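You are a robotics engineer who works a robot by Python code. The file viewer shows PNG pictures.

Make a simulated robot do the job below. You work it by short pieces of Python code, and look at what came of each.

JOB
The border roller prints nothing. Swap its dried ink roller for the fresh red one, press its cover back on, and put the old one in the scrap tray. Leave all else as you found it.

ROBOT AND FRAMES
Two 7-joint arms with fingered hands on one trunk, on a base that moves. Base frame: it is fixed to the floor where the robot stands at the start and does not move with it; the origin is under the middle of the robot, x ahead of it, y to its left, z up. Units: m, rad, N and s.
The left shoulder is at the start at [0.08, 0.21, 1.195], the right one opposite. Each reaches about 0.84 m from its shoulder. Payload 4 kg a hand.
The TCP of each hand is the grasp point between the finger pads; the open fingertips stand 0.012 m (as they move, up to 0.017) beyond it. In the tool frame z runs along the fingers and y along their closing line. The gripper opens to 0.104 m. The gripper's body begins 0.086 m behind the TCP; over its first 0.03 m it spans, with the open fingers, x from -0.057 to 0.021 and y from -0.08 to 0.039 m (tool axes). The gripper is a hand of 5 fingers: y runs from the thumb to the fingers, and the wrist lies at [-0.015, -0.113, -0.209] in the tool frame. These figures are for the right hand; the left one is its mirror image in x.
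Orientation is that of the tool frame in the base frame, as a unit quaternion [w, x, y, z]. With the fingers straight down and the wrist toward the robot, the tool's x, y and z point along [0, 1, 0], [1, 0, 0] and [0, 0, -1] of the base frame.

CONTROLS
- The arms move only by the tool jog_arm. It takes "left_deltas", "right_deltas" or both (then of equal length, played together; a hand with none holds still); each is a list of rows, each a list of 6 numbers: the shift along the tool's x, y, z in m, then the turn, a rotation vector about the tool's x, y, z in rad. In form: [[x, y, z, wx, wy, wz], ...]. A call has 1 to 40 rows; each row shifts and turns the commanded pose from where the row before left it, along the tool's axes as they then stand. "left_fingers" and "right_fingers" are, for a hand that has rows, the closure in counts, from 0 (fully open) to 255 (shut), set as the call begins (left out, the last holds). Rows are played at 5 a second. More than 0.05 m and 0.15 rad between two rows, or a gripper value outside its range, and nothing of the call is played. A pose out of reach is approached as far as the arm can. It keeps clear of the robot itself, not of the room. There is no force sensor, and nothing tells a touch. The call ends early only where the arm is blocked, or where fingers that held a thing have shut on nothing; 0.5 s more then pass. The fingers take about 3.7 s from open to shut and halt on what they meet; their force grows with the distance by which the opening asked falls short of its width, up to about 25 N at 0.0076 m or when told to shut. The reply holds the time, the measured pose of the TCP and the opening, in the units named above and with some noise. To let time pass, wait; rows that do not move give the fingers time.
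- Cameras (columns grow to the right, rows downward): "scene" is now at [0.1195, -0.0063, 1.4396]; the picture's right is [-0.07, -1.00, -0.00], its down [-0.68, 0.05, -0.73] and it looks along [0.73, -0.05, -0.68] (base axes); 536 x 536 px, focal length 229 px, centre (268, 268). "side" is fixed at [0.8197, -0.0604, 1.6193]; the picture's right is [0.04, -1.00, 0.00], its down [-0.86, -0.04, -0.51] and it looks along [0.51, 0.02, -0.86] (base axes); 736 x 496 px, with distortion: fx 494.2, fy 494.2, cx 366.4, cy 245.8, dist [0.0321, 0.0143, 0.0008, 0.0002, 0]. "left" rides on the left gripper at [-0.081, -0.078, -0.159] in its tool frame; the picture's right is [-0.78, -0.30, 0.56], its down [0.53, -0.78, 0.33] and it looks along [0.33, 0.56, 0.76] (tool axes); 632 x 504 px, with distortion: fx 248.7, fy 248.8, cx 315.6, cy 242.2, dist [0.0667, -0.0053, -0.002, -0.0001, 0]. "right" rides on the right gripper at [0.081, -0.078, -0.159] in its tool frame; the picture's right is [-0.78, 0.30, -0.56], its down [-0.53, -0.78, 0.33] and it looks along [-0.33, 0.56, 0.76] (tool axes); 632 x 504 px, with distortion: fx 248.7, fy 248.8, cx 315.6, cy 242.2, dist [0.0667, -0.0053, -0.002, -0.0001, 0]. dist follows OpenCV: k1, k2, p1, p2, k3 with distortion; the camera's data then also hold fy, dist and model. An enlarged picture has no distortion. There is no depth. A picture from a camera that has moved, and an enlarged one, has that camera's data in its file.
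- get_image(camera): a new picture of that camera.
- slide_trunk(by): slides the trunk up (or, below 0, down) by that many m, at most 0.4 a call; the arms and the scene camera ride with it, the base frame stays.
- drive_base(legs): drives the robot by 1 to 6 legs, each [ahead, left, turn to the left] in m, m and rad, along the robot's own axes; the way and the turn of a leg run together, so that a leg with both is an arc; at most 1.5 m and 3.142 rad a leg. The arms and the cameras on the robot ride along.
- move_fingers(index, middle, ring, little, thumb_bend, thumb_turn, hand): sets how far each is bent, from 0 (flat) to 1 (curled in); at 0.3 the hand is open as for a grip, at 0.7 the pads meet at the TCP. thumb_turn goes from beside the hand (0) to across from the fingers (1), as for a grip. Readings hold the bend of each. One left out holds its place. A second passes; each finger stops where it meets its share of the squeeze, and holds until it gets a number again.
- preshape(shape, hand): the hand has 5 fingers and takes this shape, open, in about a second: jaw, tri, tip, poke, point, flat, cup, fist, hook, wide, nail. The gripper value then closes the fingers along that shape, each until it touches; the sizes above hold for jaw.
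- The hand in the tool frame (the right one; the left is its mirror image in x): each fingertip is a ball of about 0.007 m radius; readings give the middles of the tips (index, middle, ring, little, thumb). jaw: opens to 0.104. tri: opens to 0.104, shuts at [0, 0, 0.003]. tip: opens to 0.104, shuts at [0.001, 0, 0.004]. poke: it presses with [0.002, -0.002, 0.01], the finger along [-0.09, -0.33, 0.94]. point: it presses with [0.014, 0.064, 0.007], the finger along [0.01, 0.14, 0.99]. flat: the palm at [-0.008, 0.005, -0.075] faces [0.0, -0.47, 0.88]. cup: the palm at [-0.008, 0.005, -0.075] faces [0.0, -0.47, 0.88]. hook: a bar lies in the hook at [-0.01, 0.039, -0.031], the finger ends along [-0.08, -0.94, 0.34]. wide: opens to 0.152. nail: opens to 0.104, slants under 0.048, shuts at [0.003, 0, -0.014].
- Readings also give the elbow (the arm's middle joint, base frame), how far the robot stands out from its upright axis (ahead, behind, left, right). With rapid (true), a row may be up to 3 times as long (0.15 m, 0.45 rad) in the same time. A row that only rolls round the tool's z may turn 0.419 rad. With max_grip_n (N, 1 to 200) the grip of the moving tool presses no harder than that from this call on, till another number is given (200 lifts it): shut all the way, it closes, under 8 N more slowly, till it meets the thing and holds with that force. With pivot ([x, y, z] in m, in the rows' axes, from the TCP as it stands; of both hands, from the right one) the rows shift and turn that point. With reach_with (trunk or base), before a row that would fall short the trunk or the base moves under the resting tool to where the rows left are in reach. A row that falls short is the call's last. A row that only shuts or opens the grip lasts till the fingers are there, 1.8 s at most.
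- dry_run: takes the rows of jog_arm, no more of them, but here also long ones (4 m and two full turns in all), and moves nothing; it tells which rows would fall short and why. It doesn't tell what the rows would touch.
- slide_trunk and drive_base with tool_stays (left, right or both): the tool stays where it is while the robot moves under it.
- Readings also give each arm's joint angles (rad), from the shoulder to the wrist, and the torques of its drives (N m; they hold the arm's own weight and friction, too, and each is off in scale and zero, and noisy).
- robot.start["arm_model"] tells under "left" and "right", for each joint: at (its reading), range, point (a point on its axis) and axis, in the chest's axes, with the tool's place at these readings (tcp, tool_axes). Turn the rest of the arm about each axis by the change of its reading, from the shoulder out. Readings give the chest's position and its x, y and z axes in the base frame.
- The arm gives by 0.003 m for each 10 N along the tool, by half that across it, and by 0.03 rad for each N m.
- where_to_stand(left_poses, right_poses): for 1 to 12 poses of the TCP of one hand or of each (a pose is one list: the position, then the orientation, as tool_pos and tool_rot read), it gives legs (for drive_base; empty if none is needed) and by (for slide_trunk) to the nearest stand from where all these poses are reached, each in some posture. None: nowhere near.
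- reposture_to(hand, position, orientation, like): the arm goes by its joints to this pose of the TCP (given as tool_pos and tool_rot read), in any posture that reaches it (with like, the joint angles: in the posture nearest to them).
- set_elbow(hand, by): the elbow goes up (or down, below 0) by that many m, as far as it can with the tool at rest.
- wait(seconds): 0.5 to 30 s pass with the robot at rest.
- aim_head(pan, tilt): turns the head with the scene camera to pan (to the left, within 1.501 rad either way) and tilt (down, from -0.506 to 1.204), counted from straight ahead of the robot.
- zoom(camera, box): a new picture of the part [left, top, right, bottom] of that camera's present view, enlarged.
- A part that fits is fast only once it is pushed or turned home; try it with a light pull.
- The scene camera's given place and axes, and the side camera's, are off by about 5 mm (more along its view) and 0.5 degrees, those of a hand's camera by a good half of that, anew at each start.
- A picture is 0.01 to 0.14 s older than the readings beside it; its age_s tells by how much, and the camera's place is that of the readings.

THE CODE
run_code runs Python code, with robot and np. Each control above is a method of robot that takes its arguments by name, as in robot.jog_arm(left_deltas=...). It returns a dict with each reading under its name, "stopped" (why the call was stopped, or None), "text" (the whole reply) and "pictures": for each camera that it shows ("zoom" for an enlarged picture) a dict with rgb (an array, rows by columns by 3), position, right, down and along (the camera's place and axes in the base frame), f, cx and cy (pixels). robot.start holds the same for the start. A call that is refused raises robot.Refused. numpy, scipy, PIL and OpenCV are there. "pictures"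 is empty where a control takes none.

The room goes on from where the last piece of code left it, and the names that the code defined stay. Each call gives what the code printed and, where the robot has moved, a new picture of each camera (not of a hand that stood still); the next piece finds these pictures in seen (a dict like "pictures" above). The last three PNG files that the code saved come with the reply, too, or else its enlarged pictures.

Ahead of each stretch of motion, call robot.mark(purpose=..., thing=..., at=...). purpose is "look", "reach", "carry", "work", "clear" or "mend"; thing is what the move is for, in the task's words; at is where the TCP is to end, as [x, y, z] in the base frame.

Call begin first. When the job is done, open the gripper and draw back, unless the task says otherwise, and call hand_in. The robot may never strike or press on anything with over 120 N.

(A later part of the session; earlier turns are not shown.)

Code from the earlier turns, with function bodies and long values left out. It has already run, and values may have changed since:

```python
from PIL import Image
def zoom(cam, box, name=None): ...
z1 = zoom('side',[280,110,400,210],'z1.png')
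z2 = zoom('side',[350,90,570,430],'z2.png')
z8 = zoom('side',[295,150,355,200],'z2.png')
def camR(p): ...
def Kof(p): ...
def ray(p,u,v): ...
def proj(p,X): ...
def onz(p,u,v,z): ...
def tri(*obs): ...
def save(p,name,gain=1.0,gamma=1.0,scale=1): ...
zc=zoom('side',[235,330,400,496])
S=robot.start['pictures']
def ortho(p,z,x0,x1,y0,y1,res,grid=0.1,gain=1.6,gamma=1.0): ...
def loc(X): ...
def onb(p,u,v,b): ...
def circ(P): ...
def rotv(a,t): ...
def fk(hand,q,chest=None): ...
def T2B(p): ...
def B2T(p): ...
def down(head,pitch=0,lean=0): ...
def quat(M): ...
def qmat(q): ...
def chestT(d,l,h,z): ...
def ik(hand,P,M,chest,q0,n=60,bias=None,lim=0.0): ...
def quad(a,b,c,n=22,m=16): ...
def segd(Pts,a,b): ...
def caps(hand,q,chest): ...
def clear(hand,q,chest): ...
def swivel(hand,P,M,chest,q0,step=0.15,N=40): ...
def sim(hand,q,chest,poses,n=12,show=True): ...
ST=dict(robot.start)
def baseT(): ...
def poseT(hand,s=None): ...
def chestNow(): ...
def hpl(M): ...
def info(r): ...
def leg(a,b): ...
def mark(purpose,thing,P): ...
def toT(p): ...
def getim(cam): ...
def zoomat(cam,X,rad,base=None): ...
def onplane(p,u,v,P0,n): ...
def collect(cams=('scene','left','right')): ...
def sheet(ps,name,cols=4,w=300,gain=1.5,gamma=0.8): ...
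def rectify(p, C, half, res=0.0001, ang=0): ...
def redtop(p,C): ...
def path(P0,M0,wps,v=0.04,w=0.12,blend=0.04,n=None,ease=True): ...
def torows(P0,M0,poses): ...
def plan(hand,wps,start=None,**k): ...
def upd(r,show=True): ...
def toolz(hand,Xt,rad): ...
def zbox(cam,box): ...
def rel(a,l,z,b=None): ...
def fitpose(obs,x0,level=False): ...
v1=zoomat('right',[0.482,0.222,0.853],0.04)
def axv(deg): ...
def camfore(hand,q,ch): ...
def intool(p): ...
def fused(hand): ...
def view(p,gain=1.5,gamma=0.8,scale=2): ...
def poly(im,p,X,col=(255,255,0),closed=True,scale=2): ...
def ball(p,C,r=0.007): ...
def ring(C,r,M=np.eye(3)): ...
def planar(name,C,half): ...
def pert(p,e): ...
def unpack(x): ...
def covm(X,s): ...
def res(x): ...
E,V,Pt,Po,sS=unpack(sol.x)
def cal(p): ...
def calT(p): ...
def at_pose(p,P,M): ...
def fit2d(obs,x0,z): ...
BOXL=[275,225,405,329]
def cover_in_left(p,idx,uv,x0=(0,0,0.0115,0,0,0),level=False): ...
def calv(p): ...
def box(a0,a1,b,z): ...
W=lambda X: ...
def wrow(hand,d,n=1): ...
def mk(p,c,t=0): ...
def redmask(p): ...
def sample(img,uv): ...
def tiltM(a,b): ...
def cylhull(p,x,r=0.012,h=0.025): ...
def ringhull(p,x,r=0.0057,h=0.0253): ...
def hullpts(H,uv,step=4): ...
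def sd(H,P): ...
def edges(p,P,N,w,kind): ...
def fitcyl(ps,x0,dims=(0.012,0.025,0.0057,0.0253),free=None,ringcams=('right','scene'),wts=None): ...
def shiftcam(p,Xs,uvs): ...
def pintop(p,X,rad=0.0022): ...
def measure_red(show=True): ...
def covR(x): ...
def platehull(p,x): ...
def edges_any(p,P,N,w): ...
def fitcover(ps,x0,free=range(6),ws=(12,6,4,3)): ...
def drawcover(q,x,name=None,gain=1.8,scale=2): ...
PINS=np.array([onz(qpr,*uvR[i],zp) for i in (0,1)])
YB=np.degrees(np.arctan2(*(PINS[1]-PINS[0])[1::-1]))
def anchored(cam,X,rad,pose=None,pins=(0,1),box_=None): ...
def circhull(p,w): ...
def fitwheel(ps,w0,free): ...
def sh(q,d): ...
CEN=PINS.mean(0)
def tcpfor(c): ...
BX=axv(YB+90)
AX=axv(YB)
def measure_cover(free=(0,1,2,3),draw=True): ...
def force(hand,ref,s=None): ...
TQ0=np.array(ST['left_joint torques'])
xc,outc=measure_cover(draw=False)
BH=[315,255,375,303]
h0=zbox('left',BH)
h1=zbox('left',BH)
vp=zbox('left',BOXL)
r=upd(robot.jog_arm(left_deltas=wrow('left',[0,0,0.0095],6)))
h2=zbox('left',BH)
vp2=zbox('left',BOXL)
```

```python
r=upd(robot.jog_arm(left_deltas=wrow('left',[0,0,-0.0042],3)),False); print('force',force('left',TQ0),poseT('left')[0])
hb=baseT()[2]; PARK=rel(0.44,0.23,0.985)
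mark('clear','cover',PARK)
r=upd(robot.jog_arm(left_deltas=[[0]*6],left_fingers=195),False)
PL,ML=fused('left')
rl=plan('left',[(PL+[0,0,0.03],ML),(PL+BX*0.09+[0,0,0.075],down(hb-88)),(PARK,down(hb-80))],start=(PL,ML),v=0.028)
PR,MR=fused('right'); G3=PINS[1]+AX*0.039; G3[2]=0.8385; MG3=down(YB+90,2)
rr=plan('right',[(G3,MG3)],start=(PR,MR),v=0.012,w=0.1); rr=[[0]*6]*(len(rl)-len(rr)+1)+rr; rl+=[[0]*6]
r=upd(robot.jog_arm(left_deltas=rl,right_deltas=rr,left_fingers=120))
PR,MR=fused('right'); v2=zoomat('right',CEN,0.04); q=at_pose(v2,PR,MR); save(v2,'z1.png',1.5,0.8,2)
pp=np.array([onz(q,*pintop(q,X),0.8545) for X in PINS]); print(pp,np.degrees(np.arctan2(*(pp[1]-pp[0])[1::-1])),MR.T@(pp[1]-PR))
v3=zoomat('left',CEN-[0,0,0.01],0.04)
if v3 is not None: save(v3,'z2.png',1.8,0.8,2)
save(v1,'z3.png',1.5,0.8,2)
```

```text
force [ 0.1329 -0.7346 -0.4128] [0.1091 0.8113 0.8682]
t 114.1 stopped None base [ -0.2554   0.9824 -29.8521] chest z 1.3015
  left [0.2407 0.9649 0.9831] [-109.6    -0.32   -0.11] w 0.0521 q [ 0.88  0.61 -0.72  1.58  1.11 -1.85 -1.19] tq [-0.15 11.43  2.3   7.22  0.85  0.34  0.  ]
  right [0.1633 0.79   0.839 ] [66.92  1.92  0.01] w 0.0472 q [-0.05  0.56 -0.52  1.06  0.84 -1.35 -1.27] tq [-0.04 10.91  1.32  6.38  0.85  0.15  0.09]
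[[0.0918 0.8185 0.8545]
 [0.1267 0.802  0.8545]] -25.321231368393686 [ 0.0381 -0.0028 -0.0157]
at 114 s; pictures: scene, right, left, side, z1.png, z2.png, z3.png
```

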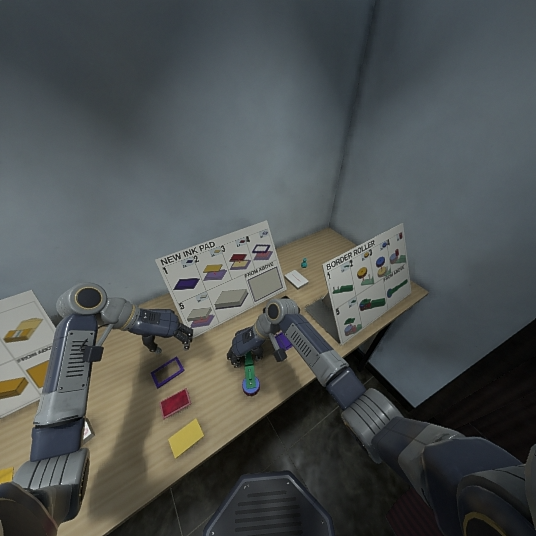

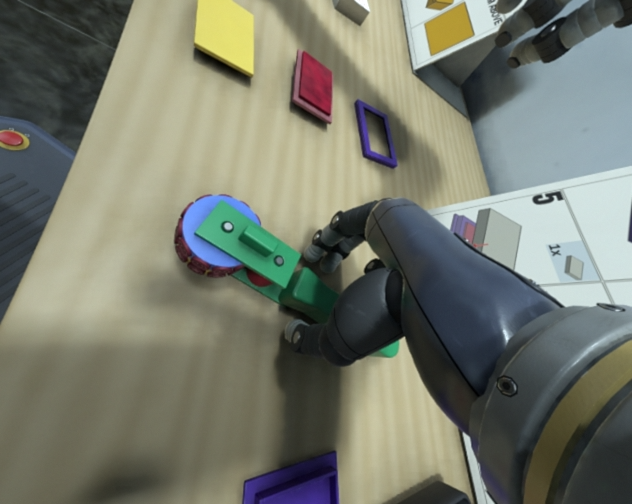

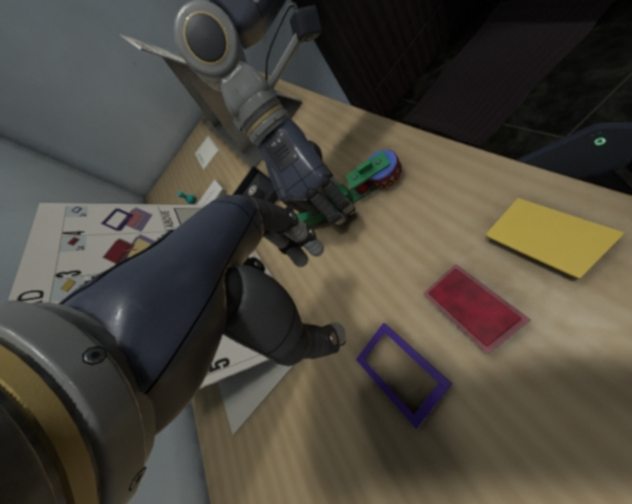

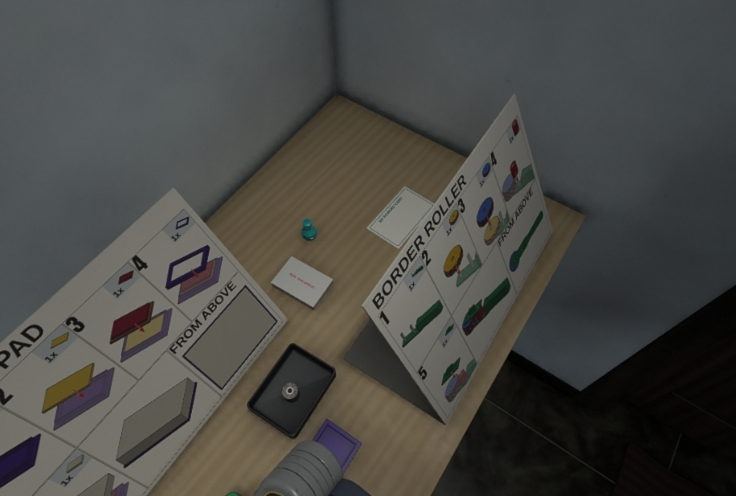

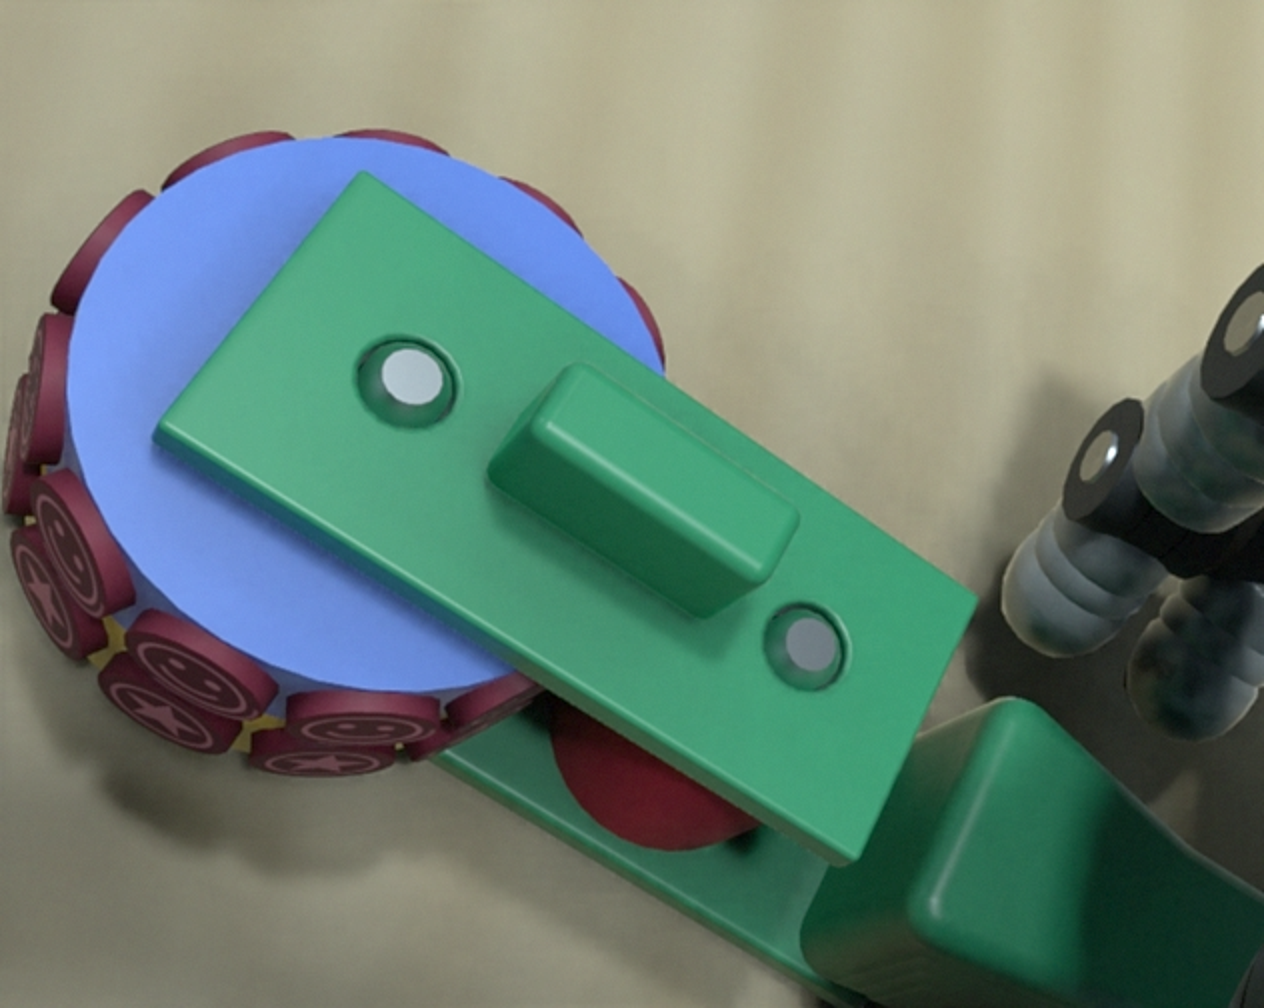

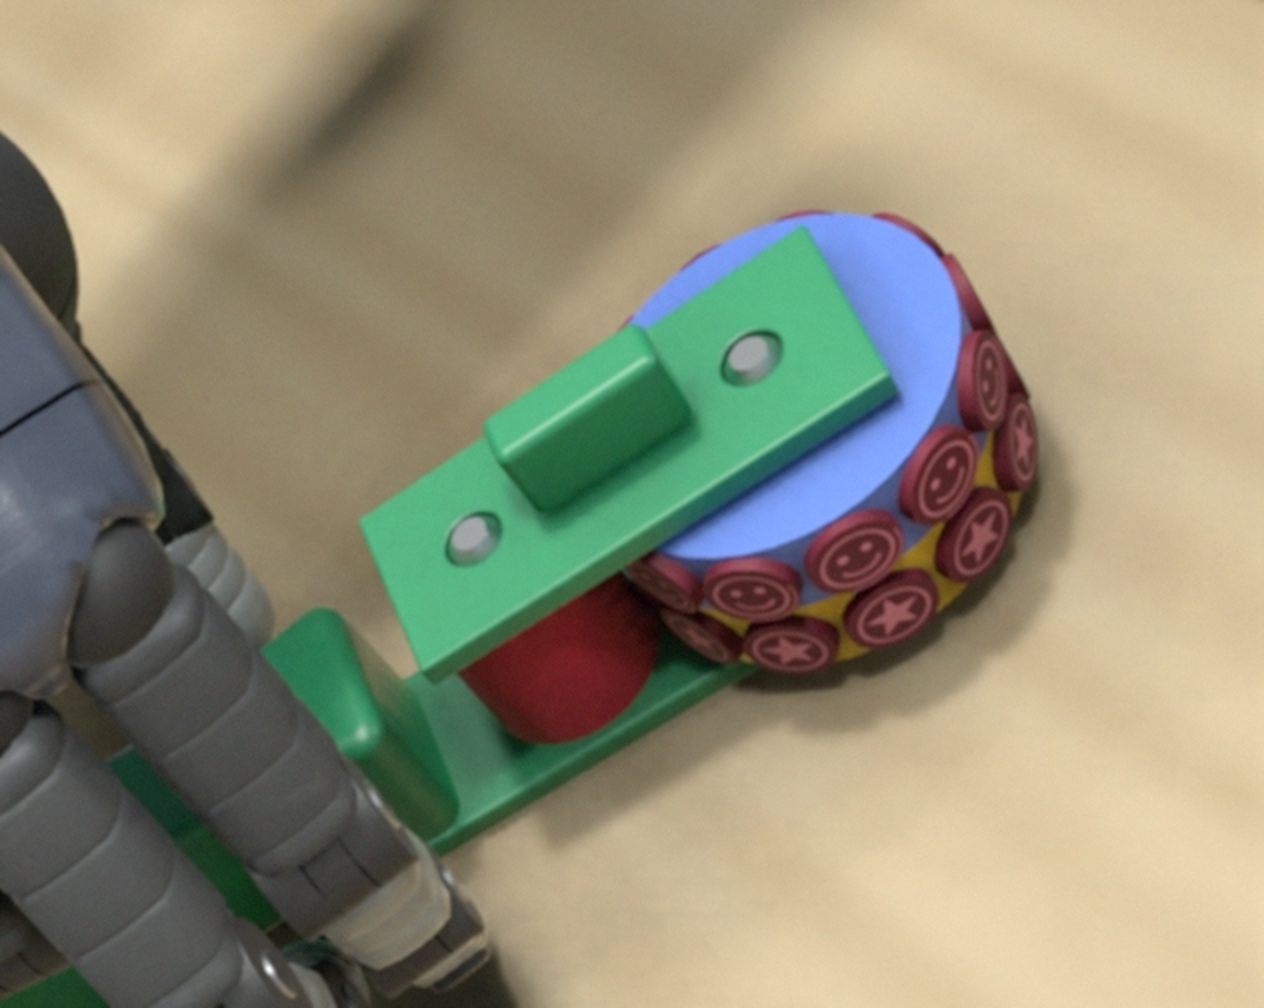

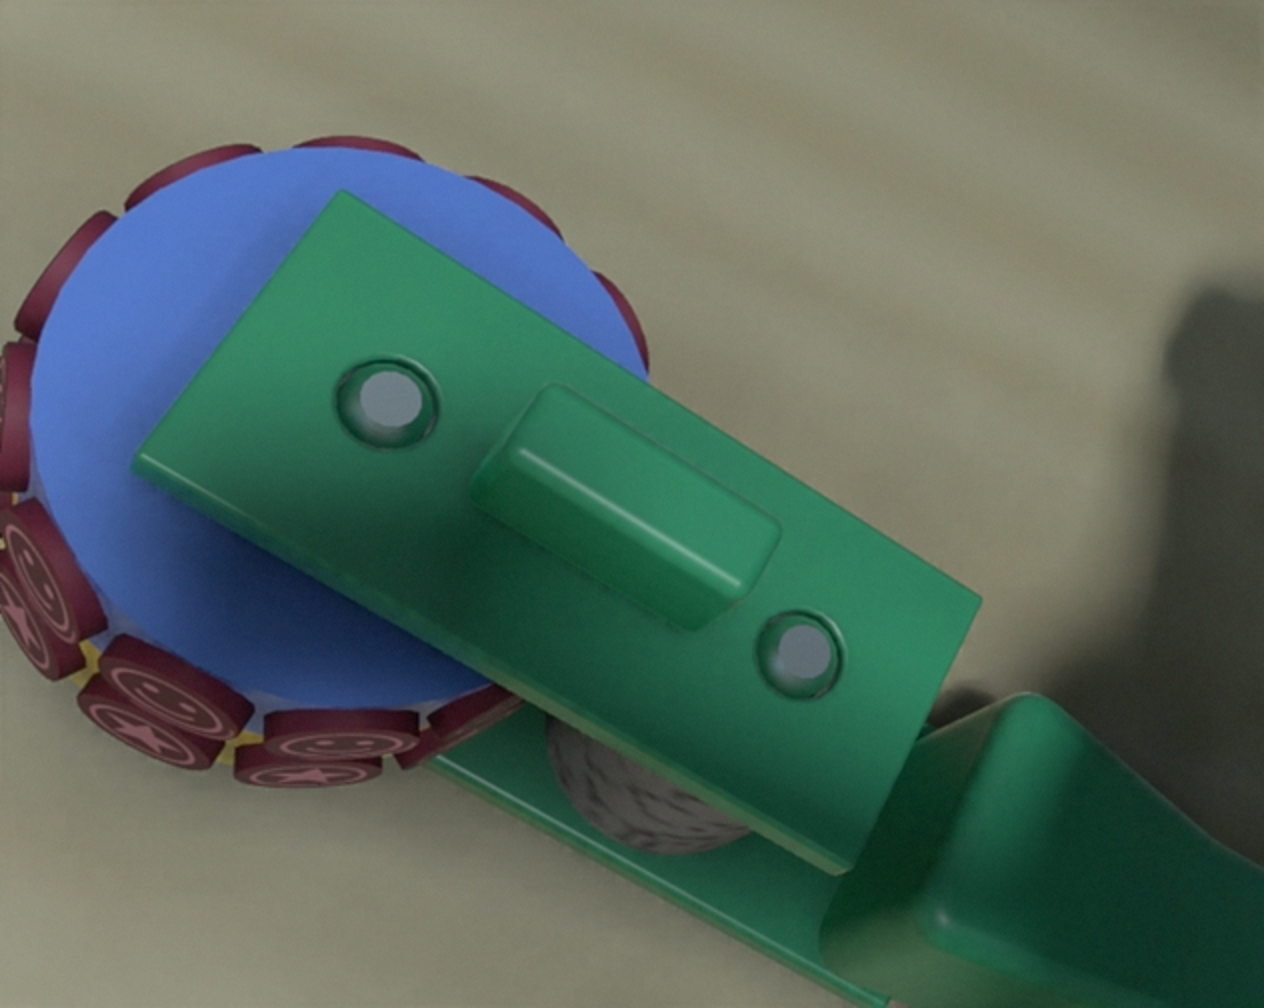

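```python
mark('reach','border roller',G3)
r=upd(robot.jog_arm(right_deltas=[[-0.0005,-0.003,0.0003,0,0,0.04]]+[[0]*6]*7,right_fingers=255,max_grip_n=200)); print(r['right_fingertips'],r['right_bend'])
BOXC=[140,140,370,323]; ref2=zbox('right',BOXC); GRIP2=fused('right')
q=at_pose(zoomat('right',CEN,0.04),*GRIP2); pp=np.array([onz(q,*pintop(q,X),0.8545) for X in pp]); ya=np.degrees(np.arctan2(*(pp[1]-pp[0])[1::-1]))
INR=(GRIP2[1].T@(pp[1]-GRIP2[0]),GRIP2[1].T@rotv([0,0,1],np.radians(ya))); print(INR[0],ya,hpl(GRIP2[1]))
mark('carry','border roller',[0.463,0.161,0.838])
PR,MR=GRIP2
r=upd(robot.jog_arm(right_deltas=plan('right',[(PR+[0,0,0.04],MR)],start=(PR,MR),v=0.02))); print(r['right_fingertips'])
now=zbox('right',BOXC); save(np.hstack([ref2['rgb'],now['rgb']]),'z1.png',1.5,0.8)
```

```text
t 116.2 stopped None base [ -0.2554   0.9824 -29.8521] chest z 1.3015
  left [0.2405 0.9646 0.983 ] [-109.6    -0.32   -0.11] w 0.0521 q [ 0.88  0.61 -0.73  1.59  1.11 -1.85 -1.19] tq [-0.32 11.91  2.47  6.62  1.03  0.28 -0.03]
  right [0.1631 0.7858 0.838 ] [64.99  2.02 -0.35] w 0.0196 q [-0.04  0.54 -0.51  1.08  0.83 -1.33 -1.24] tq [ 0.31 10.36  1.57  6.61  0.78  0.14  0.17]
[[0.0079, 0.0169, 0.0038], [-0.0093, 0.0167, 0.0027], [-0.0246, -0.0066, -0.0606], [-0.0366, -0.0076, -0.0668], [-0.0002, -0.0172, 0.0026]] [0.62, 0.63, 0.99, 1.0, 0.61, 1.0]
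[ 0.0388 -0.0005 -0.0164] -26.449344113955977 [65.0459  1.9829 -0.4151]
t 117.6 stopped None base [ -0.2554   0.9824 -29.8521] chest z 1.3015
  left [0.2407 0.9646 0.9829] [-109.6    -0.32   -0.11] w 0.0521 q [ 0.88  0.61 -0.73  1.59  1.11 -1.85 -1.19] tq [ 0.08 11.69  2.13  6.72  1.    0.26  0.04]
  right [0.164  0.7863 0.8794] [65.    1.95 -0.13] w 0.0195 q [-0.03  0.57 -0.51  1.18  0.82 -1.44 -1.16] tq [ 0.31 11.03  1.58  6.85  0.88  0.12  0.19]
[[0.0079, 0.0169, 0.0038], [-0.0093, 0.0167, 0.0027], [-0.0253, -0.0041, -0.065], [-0.0363, -0.006, -0.07], [0.0005, -0.0188, 0.0022]]
at 118 s; pictures: scene, right, side, z1.png
```

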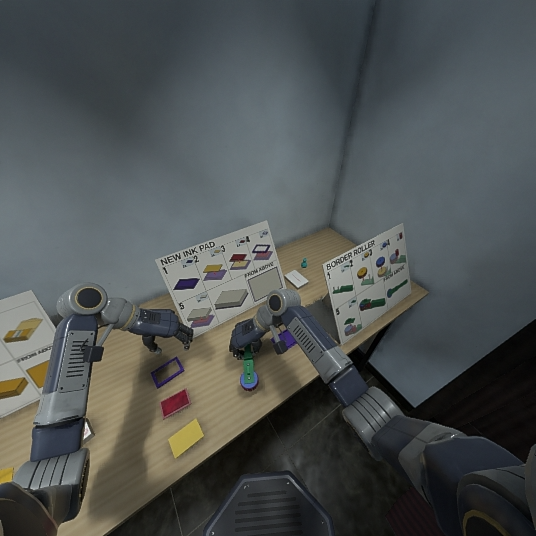

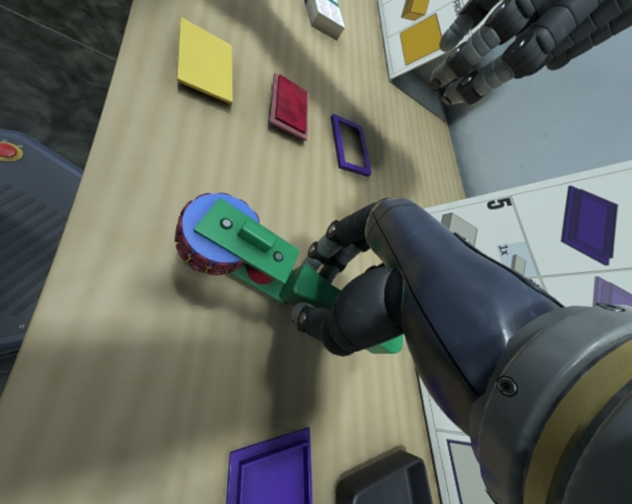

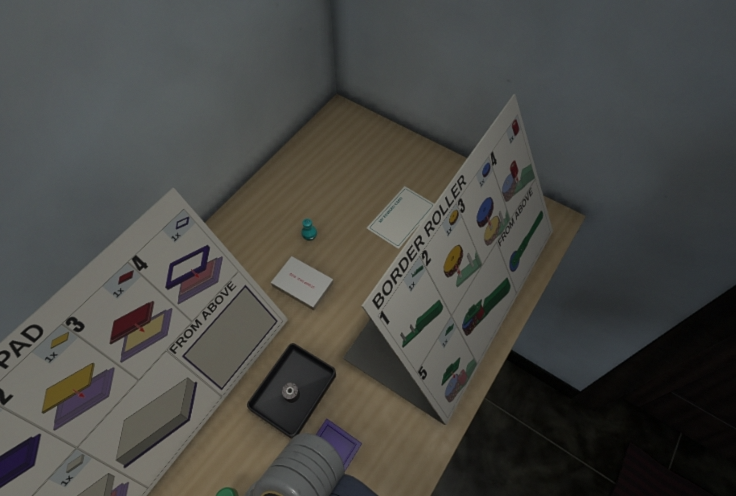

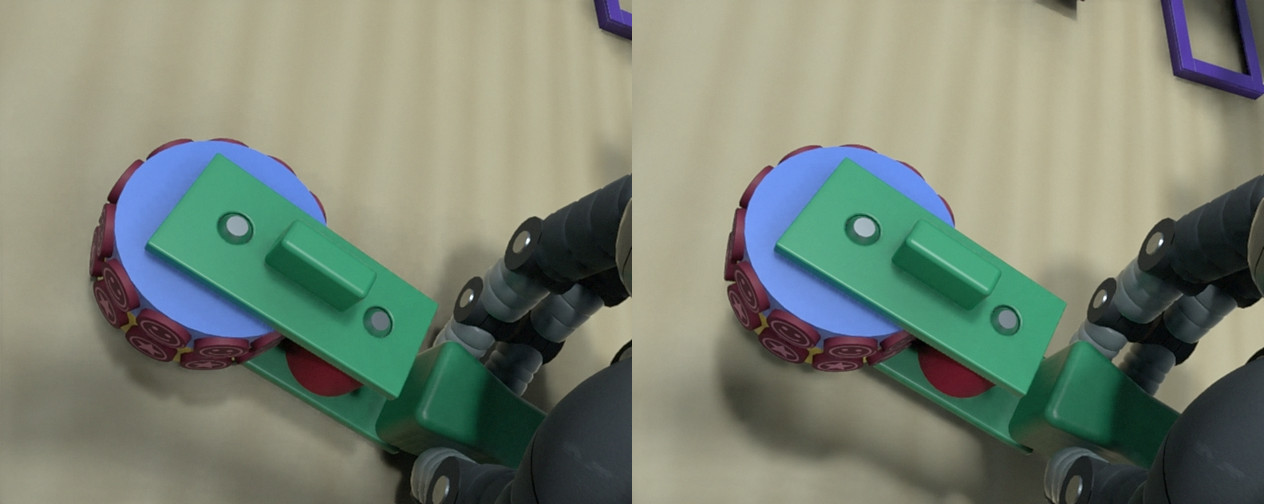

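```python
hb=baseT()[2]
r=upd(robot.jog_arm(right_deltas=plan('right',[(rel(0.47,0.025,0.995),down(hb+85,2))],start=fused('right'),v=0.035)),False)
r=upd(robot.slide_trunk(by=0.155))
if r['stopped'] is None and poseT('right')[0][2]>1.135:
    lg=leg(baseT(),[-0.205,0.42,22]); print(lg)
    r=upd(robot.drive_base(legs=[lg]))
now=zbox('right',BOXC); save(np.hstack([ref2['rgb'],now['rgb']]),'z1.png',1.5,0.8)
HOME=Po['c0']; MP=rotv([0,0,1],np.radians(HOME[3]))@INR[1].T; PP=HOME[:3]-MP@INR[0]; PP[2]=GRIP2[0][2]; print(PP,hpl(MP))
wp=[([0.36,0.36,1.15],down(50,2)),(PP+[-0.008,0.02,0.2],down(-4,2)),(PP+[0,0,0.04],MP)]
sim('right',ST['right_joint angles'],chestNow(),wp+[(PP,MP)])
print(robot.dry_run(right_deltas=plan('right',wp+[(PP,MP)],blend=0.08))['text'][:200])
```

```text
t 121.6 stopped None base [ -0.2554   0.9824 -29.8521] chest z 1.4552
  left [0.2404 0.9643 1.1377] [-109.6    -0.32   -0.11] w 0.0521 q [ 0.9   0.61 -0.74  1.58  1.12 -1.84 -1.19] tq [-0.08 12.81  2.62  7.22  1.12  0.24  0.01]
  right [0.165  0.7679 1.1489] [55.29  2.11 -0.02] w 0.0178 q [ 0.    0.68 -0.47  1.44  0.82 -1.65 -0.83] tq [ 0.26 11.7   2.13  6.14  0.77  0.33  0.22]
[0.09193698410222943, -0.5771172399362547, 0.9049900478554352]
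t 125.1 stopped None base [-0.2132  0.4231 19.9952] chest z 1.4553
  left [0.1182 0.7935 1.139 ] [-59.31  -0.41  -0.08] w 0.0521 q [ 0.9   0.61 -0.74  1.59  1.12 -1.85 -1.18] tq [-0.27 12.63  2.66  6.27  1.11  0.45 -0.03]
  right [0.2199 0.6098 1.1495] [105.4    2.13   0.03] w 0.0178 q [ 0.    0.68 -0.47  1.44  0.82 -1.65 -0.83] tq [ 0.1  11.69  1.9   5.75  0.71  0.48  0.18]
[0.4638 0.1603 0.8384] [-8.6817  1.9829 -0.4151]
  right [0.36 0.36 1.15] err 0.0000 [ 0.49  0.52 -0.22  1.62  0.53 -1.65 -0.61] elb [0.06 0.24 1.19] {'card': (0.103, 'el'), 'card2': (0.176, 'palm'), 'wall': (0.175, 'el'), 'tab': (0.315, 'el')}
  right [0.456 0.18  1.038] err 0.0000 [ 0.59  0.53 -0.06  1.2   0.1  -1.11 -0.12] elb [0.06 0.22 1.19] {'card': (0.1, 'fore'), 'card2': (0.189, 'palm'), 'wall': (0.118, 'wr'), 'tab': (0.311, 'el')}
  right [0.464 0.16  0.878] err 0.0000 [ 0.59  0.61 -0.05  0.53  0.08 -0.53 -0.1 ] elb [0.08 0.22 1.2 ] {'card': (0.038, 'fore'), 'card2': (0.218, 'cam'), 'wall': (0.109, 'wr'), 'tab': (0.205, 'cam')}
  right [0.464 0.16  0.838] err 0.0000 [ 0.57  0.75 -0.04  0.15  0.14 -0.29 -0.16] elb [0.11 0.22 1.22] {'card': (0.035, 'fore'), 'card2': (0.214, 'cam'), 'wall': (0.109, 'wr'), 'tab': (0.165, 'cam')}
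every row is in reach
right fingertips at the last pose, as now bent (base frame): [[1.488, 0.035, 0.833], [1.501, 0.024, 0.833], [1.503, -0.001, 0.903], [1.511, -0.01, 0.909], [1.472, 0.003, 0.835]]
at 125 s; pictures: scene, right, left, side, z1.png
```

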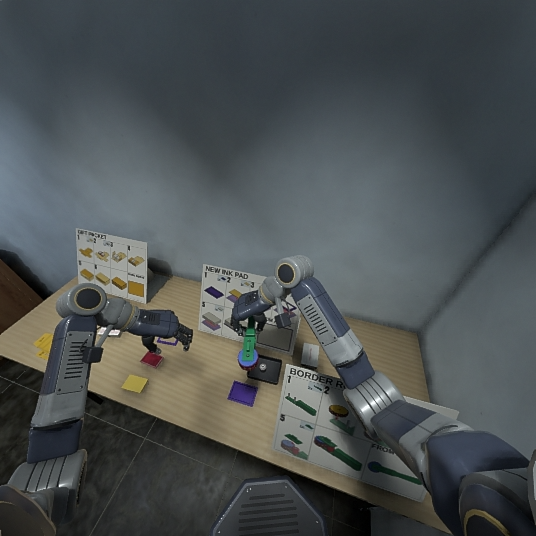

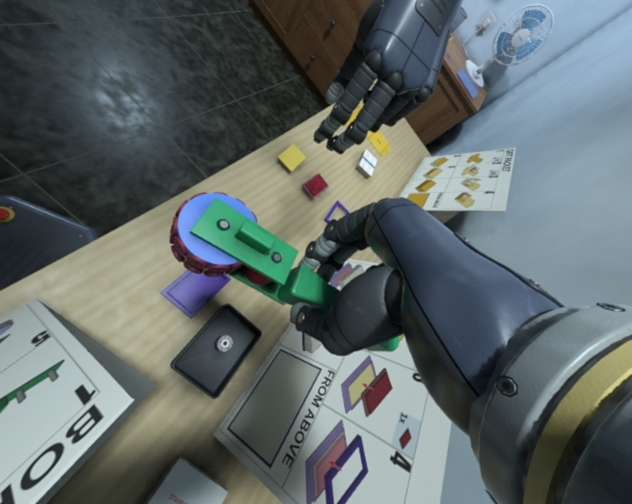

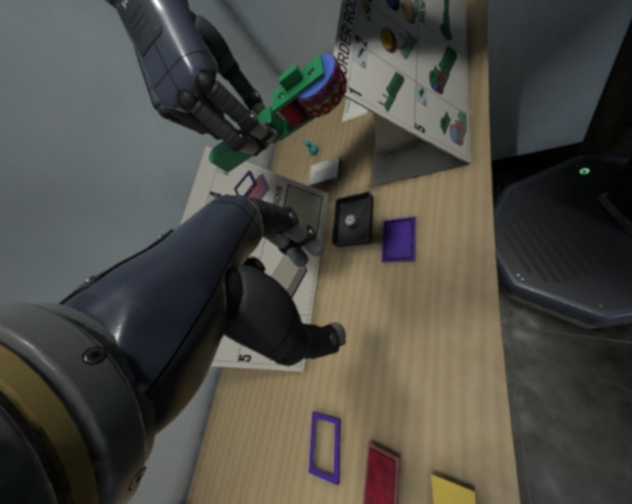

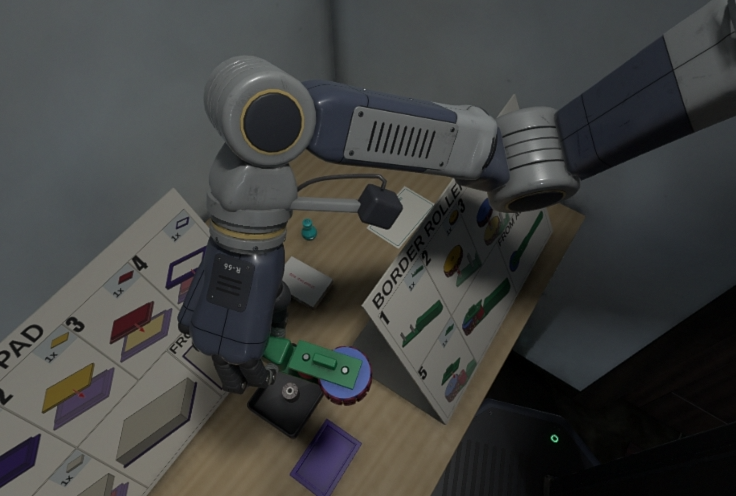

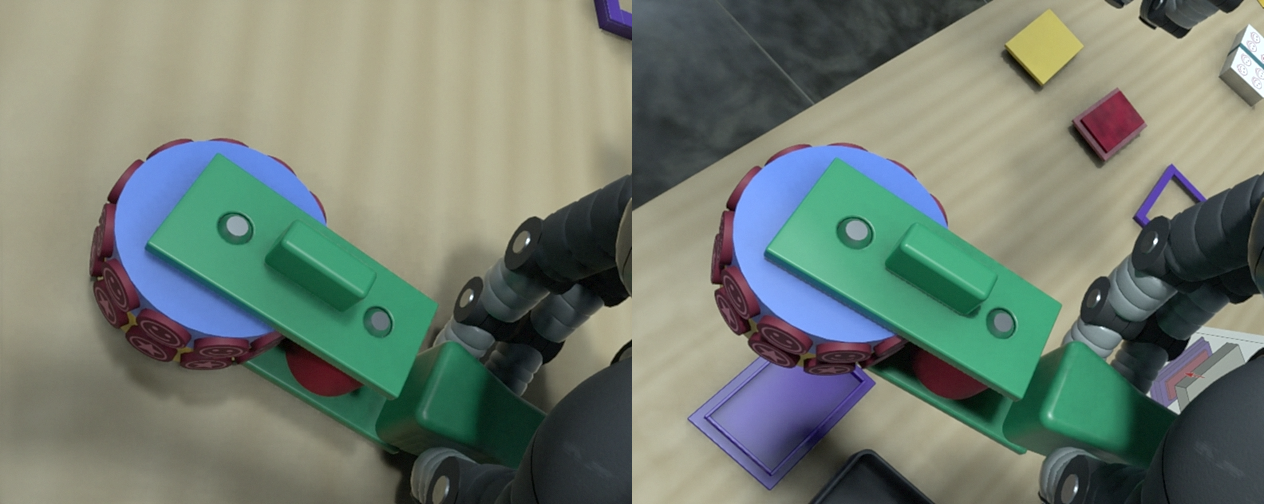

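```python
PP=PP+[-0.004,0.001,0]; MP=down(-9.5,2)
wp=[([0.36,0.36,1.15],down(50,2)),(PP+[-0.008,0.02,0.2],down(-4,2)),(PP+[0,0,0.03],MP)]
mark('carry','border roller',PP)
r=upd(robot.jog_arm(right_deltas=plan('right',wp,start=fused('right'),blend=0.08)))
print(B2T(r['right_elbow']),clear('right',ST['right_joint angles'],chestNow()))
sim('right',ST['right_joint angles'],chestNow(),[(PP,MP)])
now=zbox('right',BOXC); save(np.hstack([ref2['rgb'],now['rgb']]),'z1.png',1.5,0.8)
```

```text
t 130.7 stopped None base [-0.2131  0.4229 19.9952] chest z 1.4565
  left [0.1195 0.7916 1.1402] [-59.47  -0.08   0.08] w 0.0521 q [ 0.9   0.61 -0.74  1.59  1.12 -1.84 -1.18] tq [ 0.28 12.21  2.5   6.54  1.01  0.3   0.03]
  right [0.4635 0.157  0.8696] [-9.25  2.17 -0.07] w 0.0181 q [ 0.57  0.6  -0.01  0.51  0.07 -0.51 -0.1 ] tq [-0.1  12.37 -0.32  7.38  0.03  0.73  0.15]
[0.0827 0.2171 1.1984] {'card': (0.034, 'fore'), 'card2': (0.221, 'cam'), 'wall': (0.106, 'wr'), 'tab': (0.199, 'cam')}
  right [0.46  0.161 0.838] err 0.0000 [ 0.56  0.7  -0.    0.24  0.08 -0.32 -0.11] elb [0.11 0.22 1.21] {'card': (0.031, 'fore'), 'card2': (0.214, 'cam'), 'wall': (0.106, 'wr'), 'tab': (0.165, 'cam')}
at 131 s; pictures: scene, right, side, z1.png
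```

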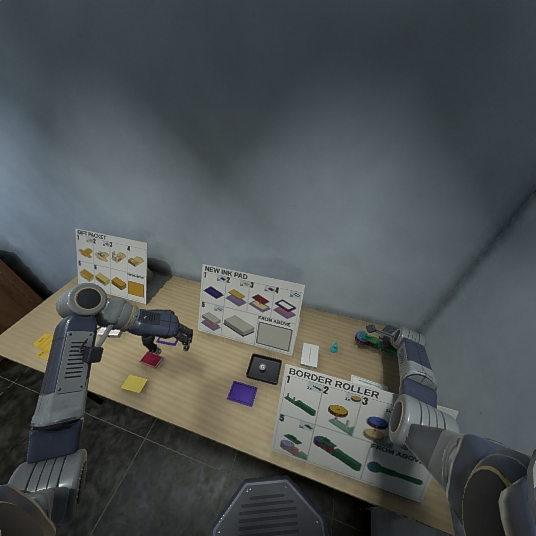

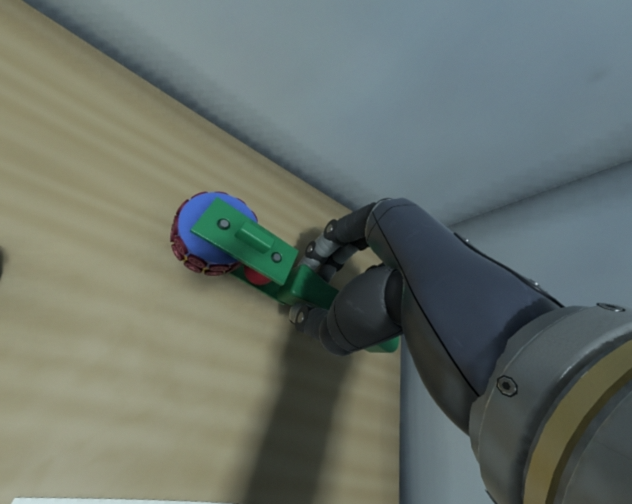

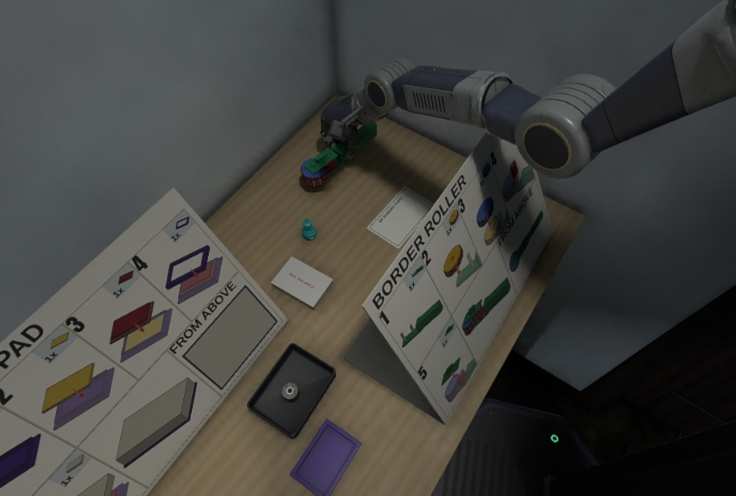

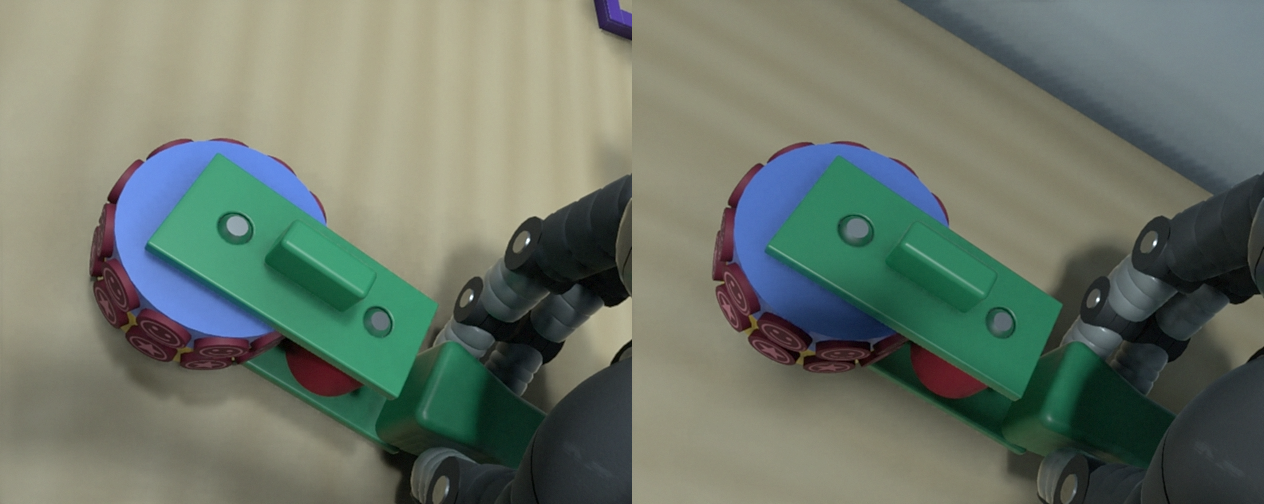

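```python
TQR=np.array(ST['right_joint torques']); PP=np.array([0.4625,0.159,0.8375])
r=upd(robot.jog_arm(right_deltas=plan('right',[(PP,MP)],start=fused('right'),v=0.008)))
print('force',force('right',TQR),fused('right')[0])
now=zbox('right',BOXC)
if r['stopped'] is None and fused('right')[0][2]<0.8395:
    mark('clear','border roller',[0.25,0.35,1.2])
    r=upd(robot.jog_arm(right_deltas=[[0]*6],right_fingers=130))
now2=zbox('right',BOXC); save(np.hstack([now['rgb'],now2['rgb']]),'z1.png',1.5,0.8)
```

```text
t 132.4 stopped None base [-0.2131  0.4229 19.9952] chest z 1.4554
  left [0.119  0.7918 1.1403] [-59.47  -0.08   0.08] w 0.0521 q [ 0.9   0.61 -0.74  1.59  1.12 -1.84 -1.18] tq [-0.28 12.19  2.35  6.14  1.02  0.37  0.  ]
  right [0.4598 0.1614 0.8383] [-9.83  1.74  0.08] w 0.0181 q [ 0.56  0.67 -0.    0.29  0.08 -0.34 -0.1 ] tq [-0.5  10.76 -0.22  5.74  0.    0.42  0.23]
force [ 1.3989  0.5687 -5.08  ] [0.4601 0.1616 0.8384]
t 134.1 stopped None base [-0.2131  0.4229 19.9952] chest z 1.4554
  left [0.1194 0.7916 1.1402] [-59.47  -0.08   0.08] w 0.0521 q [ 0.9   0.61 -0.74  1.59  1.12 -1.84 -1.18] tq [-0.19 11.78  2.44  6.45  1.    0.29 -0.02]
  right [0.4608 0.1624 0.8368] [-9.72  1.89  0.15] w 0.0512 q [ 0.56  0.67 -0.    0.28  0.08 -0.34 -0.1 ] tq [ 0.06 12.04 -0.26  6.51  0.04  0.67  0.11]
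at 134 s; pictures: scene, right, side, z1.png
```

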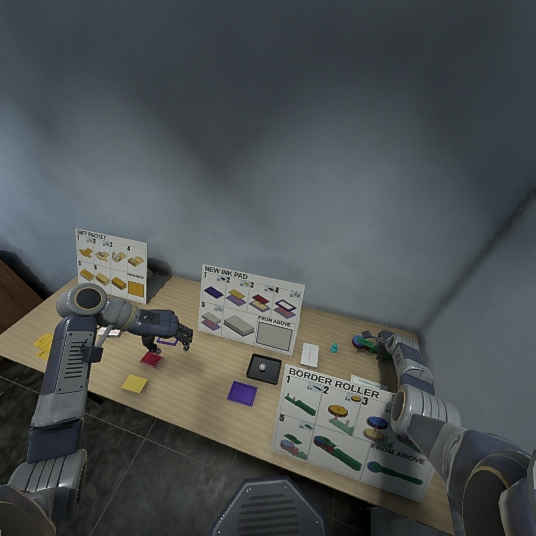

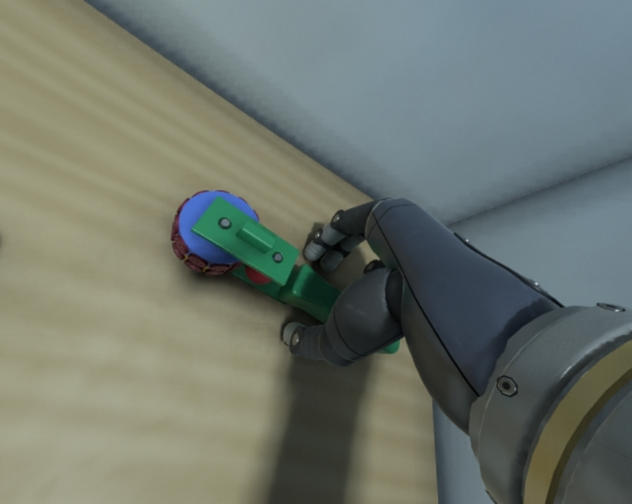

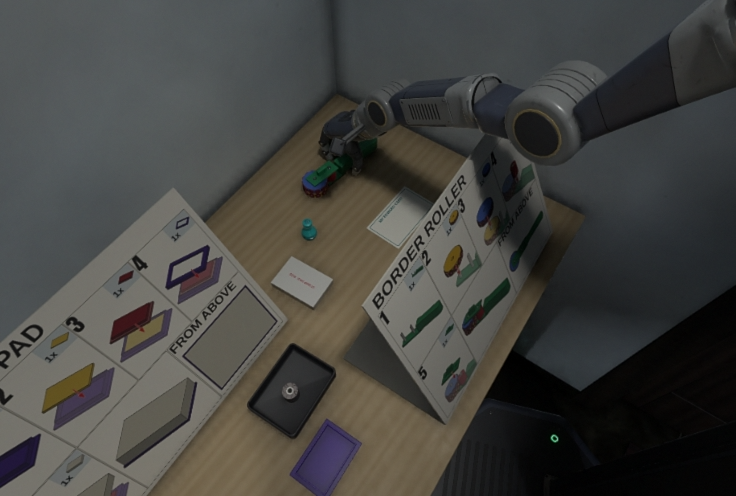

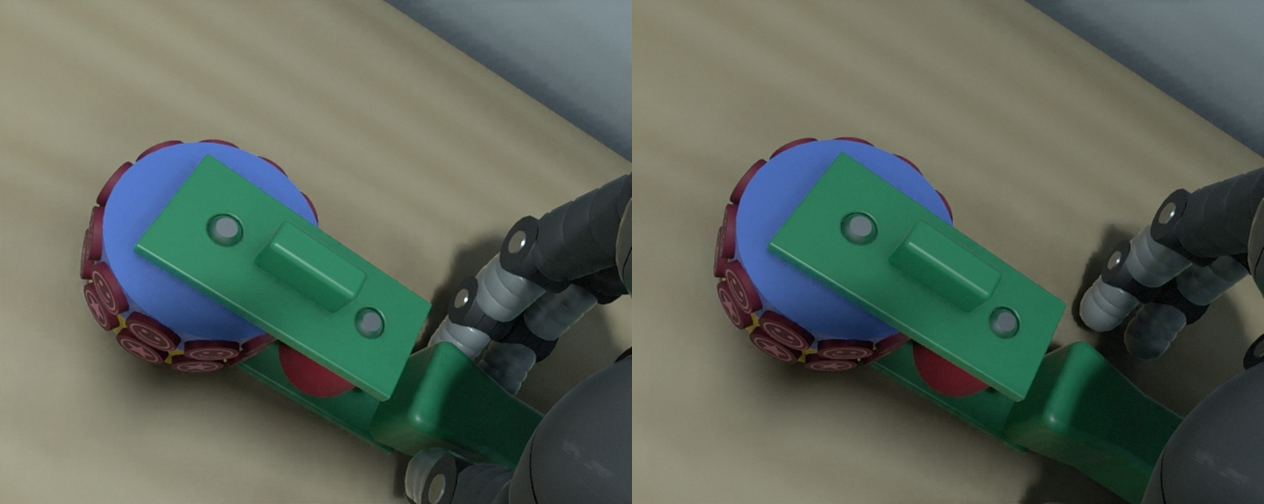

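```python
PR,MR=fused('right'); hb=baseT()[2]
wp=[(PR+[0,0.005,0.19],MR),(rel(0.50,-0.25,1.25),down(hb))]
sim('right',ST['right_joint angles'],chestNow(),wp)
rr=plan('right',wp,start=(PR,MR),blend=0.08)
mark('clear','border roller',wp[-1][0])
r=upd(robot.jog_arm(right_deltas=rr,right_fingers=0,left_deltas=[[0]*6]*len(rr),left_fingers=0))
e1=zoom('side',[280,110,400,210]); e8=zoom('side',[295,150,355,200]); e2=zoom('side',[350,90,570,430]); ec=zoom('side',[235,330,400,496])
save(np.vstack([np.hstack([z1['rgb'],e1['rgb']]),np.hstack([z8['rgb'],e8['rgb']])]),'z1.png',2,0.8)
save(np.vstack([np.hstack([z2['rgb'],e2['rgb']]),np.hstack([zc['rgb'],ec['rgb']])]),'z2.png',1.7,0.8)
sn=robot.get_image(camera='scene')['pictures']['scene']
Image.fromarray(np.hstack([ortho(S['scene'],0.82,0.1,1.2,-0.3,0.7,0.0016,0.2),ortho(sn,0.82,0.1,1.2,-0.3,0.7,0.0016,0.2)])).save('z3.png')
```

```text
right [0.461 0.167 1.027] err 0.0000 [ 0.55  0.52 -0.01  1.16  0.02 -1.07 -0.03] elb [0.06 0.23 1.19] {'card': (0.026, 'fore'), 'card2': (0.215, 'cam'), 'wall': (0.11, 'wr'), 'tab': (0.181, 'cam')}
  right [0.342 0.359 1.25 ] err 0.0000 [ 0.31  0.63 -0.16  1.92  0.19 -1.89 -0.03] elb [0.09 0.26 1.2 ] {'card': (0.1, 'fore'), 'card2': (0.247, 'palm'), 'wall': (0.126, 'wr'), 'tab': (0.309, 'el')}
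t 138.2 stopped None base [-0.2131  0.4229 19.9952] chest z 1.4553
  left [0.1183 0.7918 1.1406] [-59.47  -0.24   0.08] w 0.0949 q [ 0.9   0.61 -0.74  1.59  1.12 -1.85 -1.18] tq [-0.08 11.92  2.55  6.59  0.99  0.36  0.  ]
  right [0.3422 0.3584 1.2489] [20.02  0.1  -0.13] w 0.1026 q [ 0.33  0.63 -0.17  1.93  0.2  -1.89 -0.03] tq [0.31 9.09 0.46 4.55 0.05 0.7  0.12]
at 140 s; pictures: scene, right, left, side, z1.png, z2.png, z3.png
```

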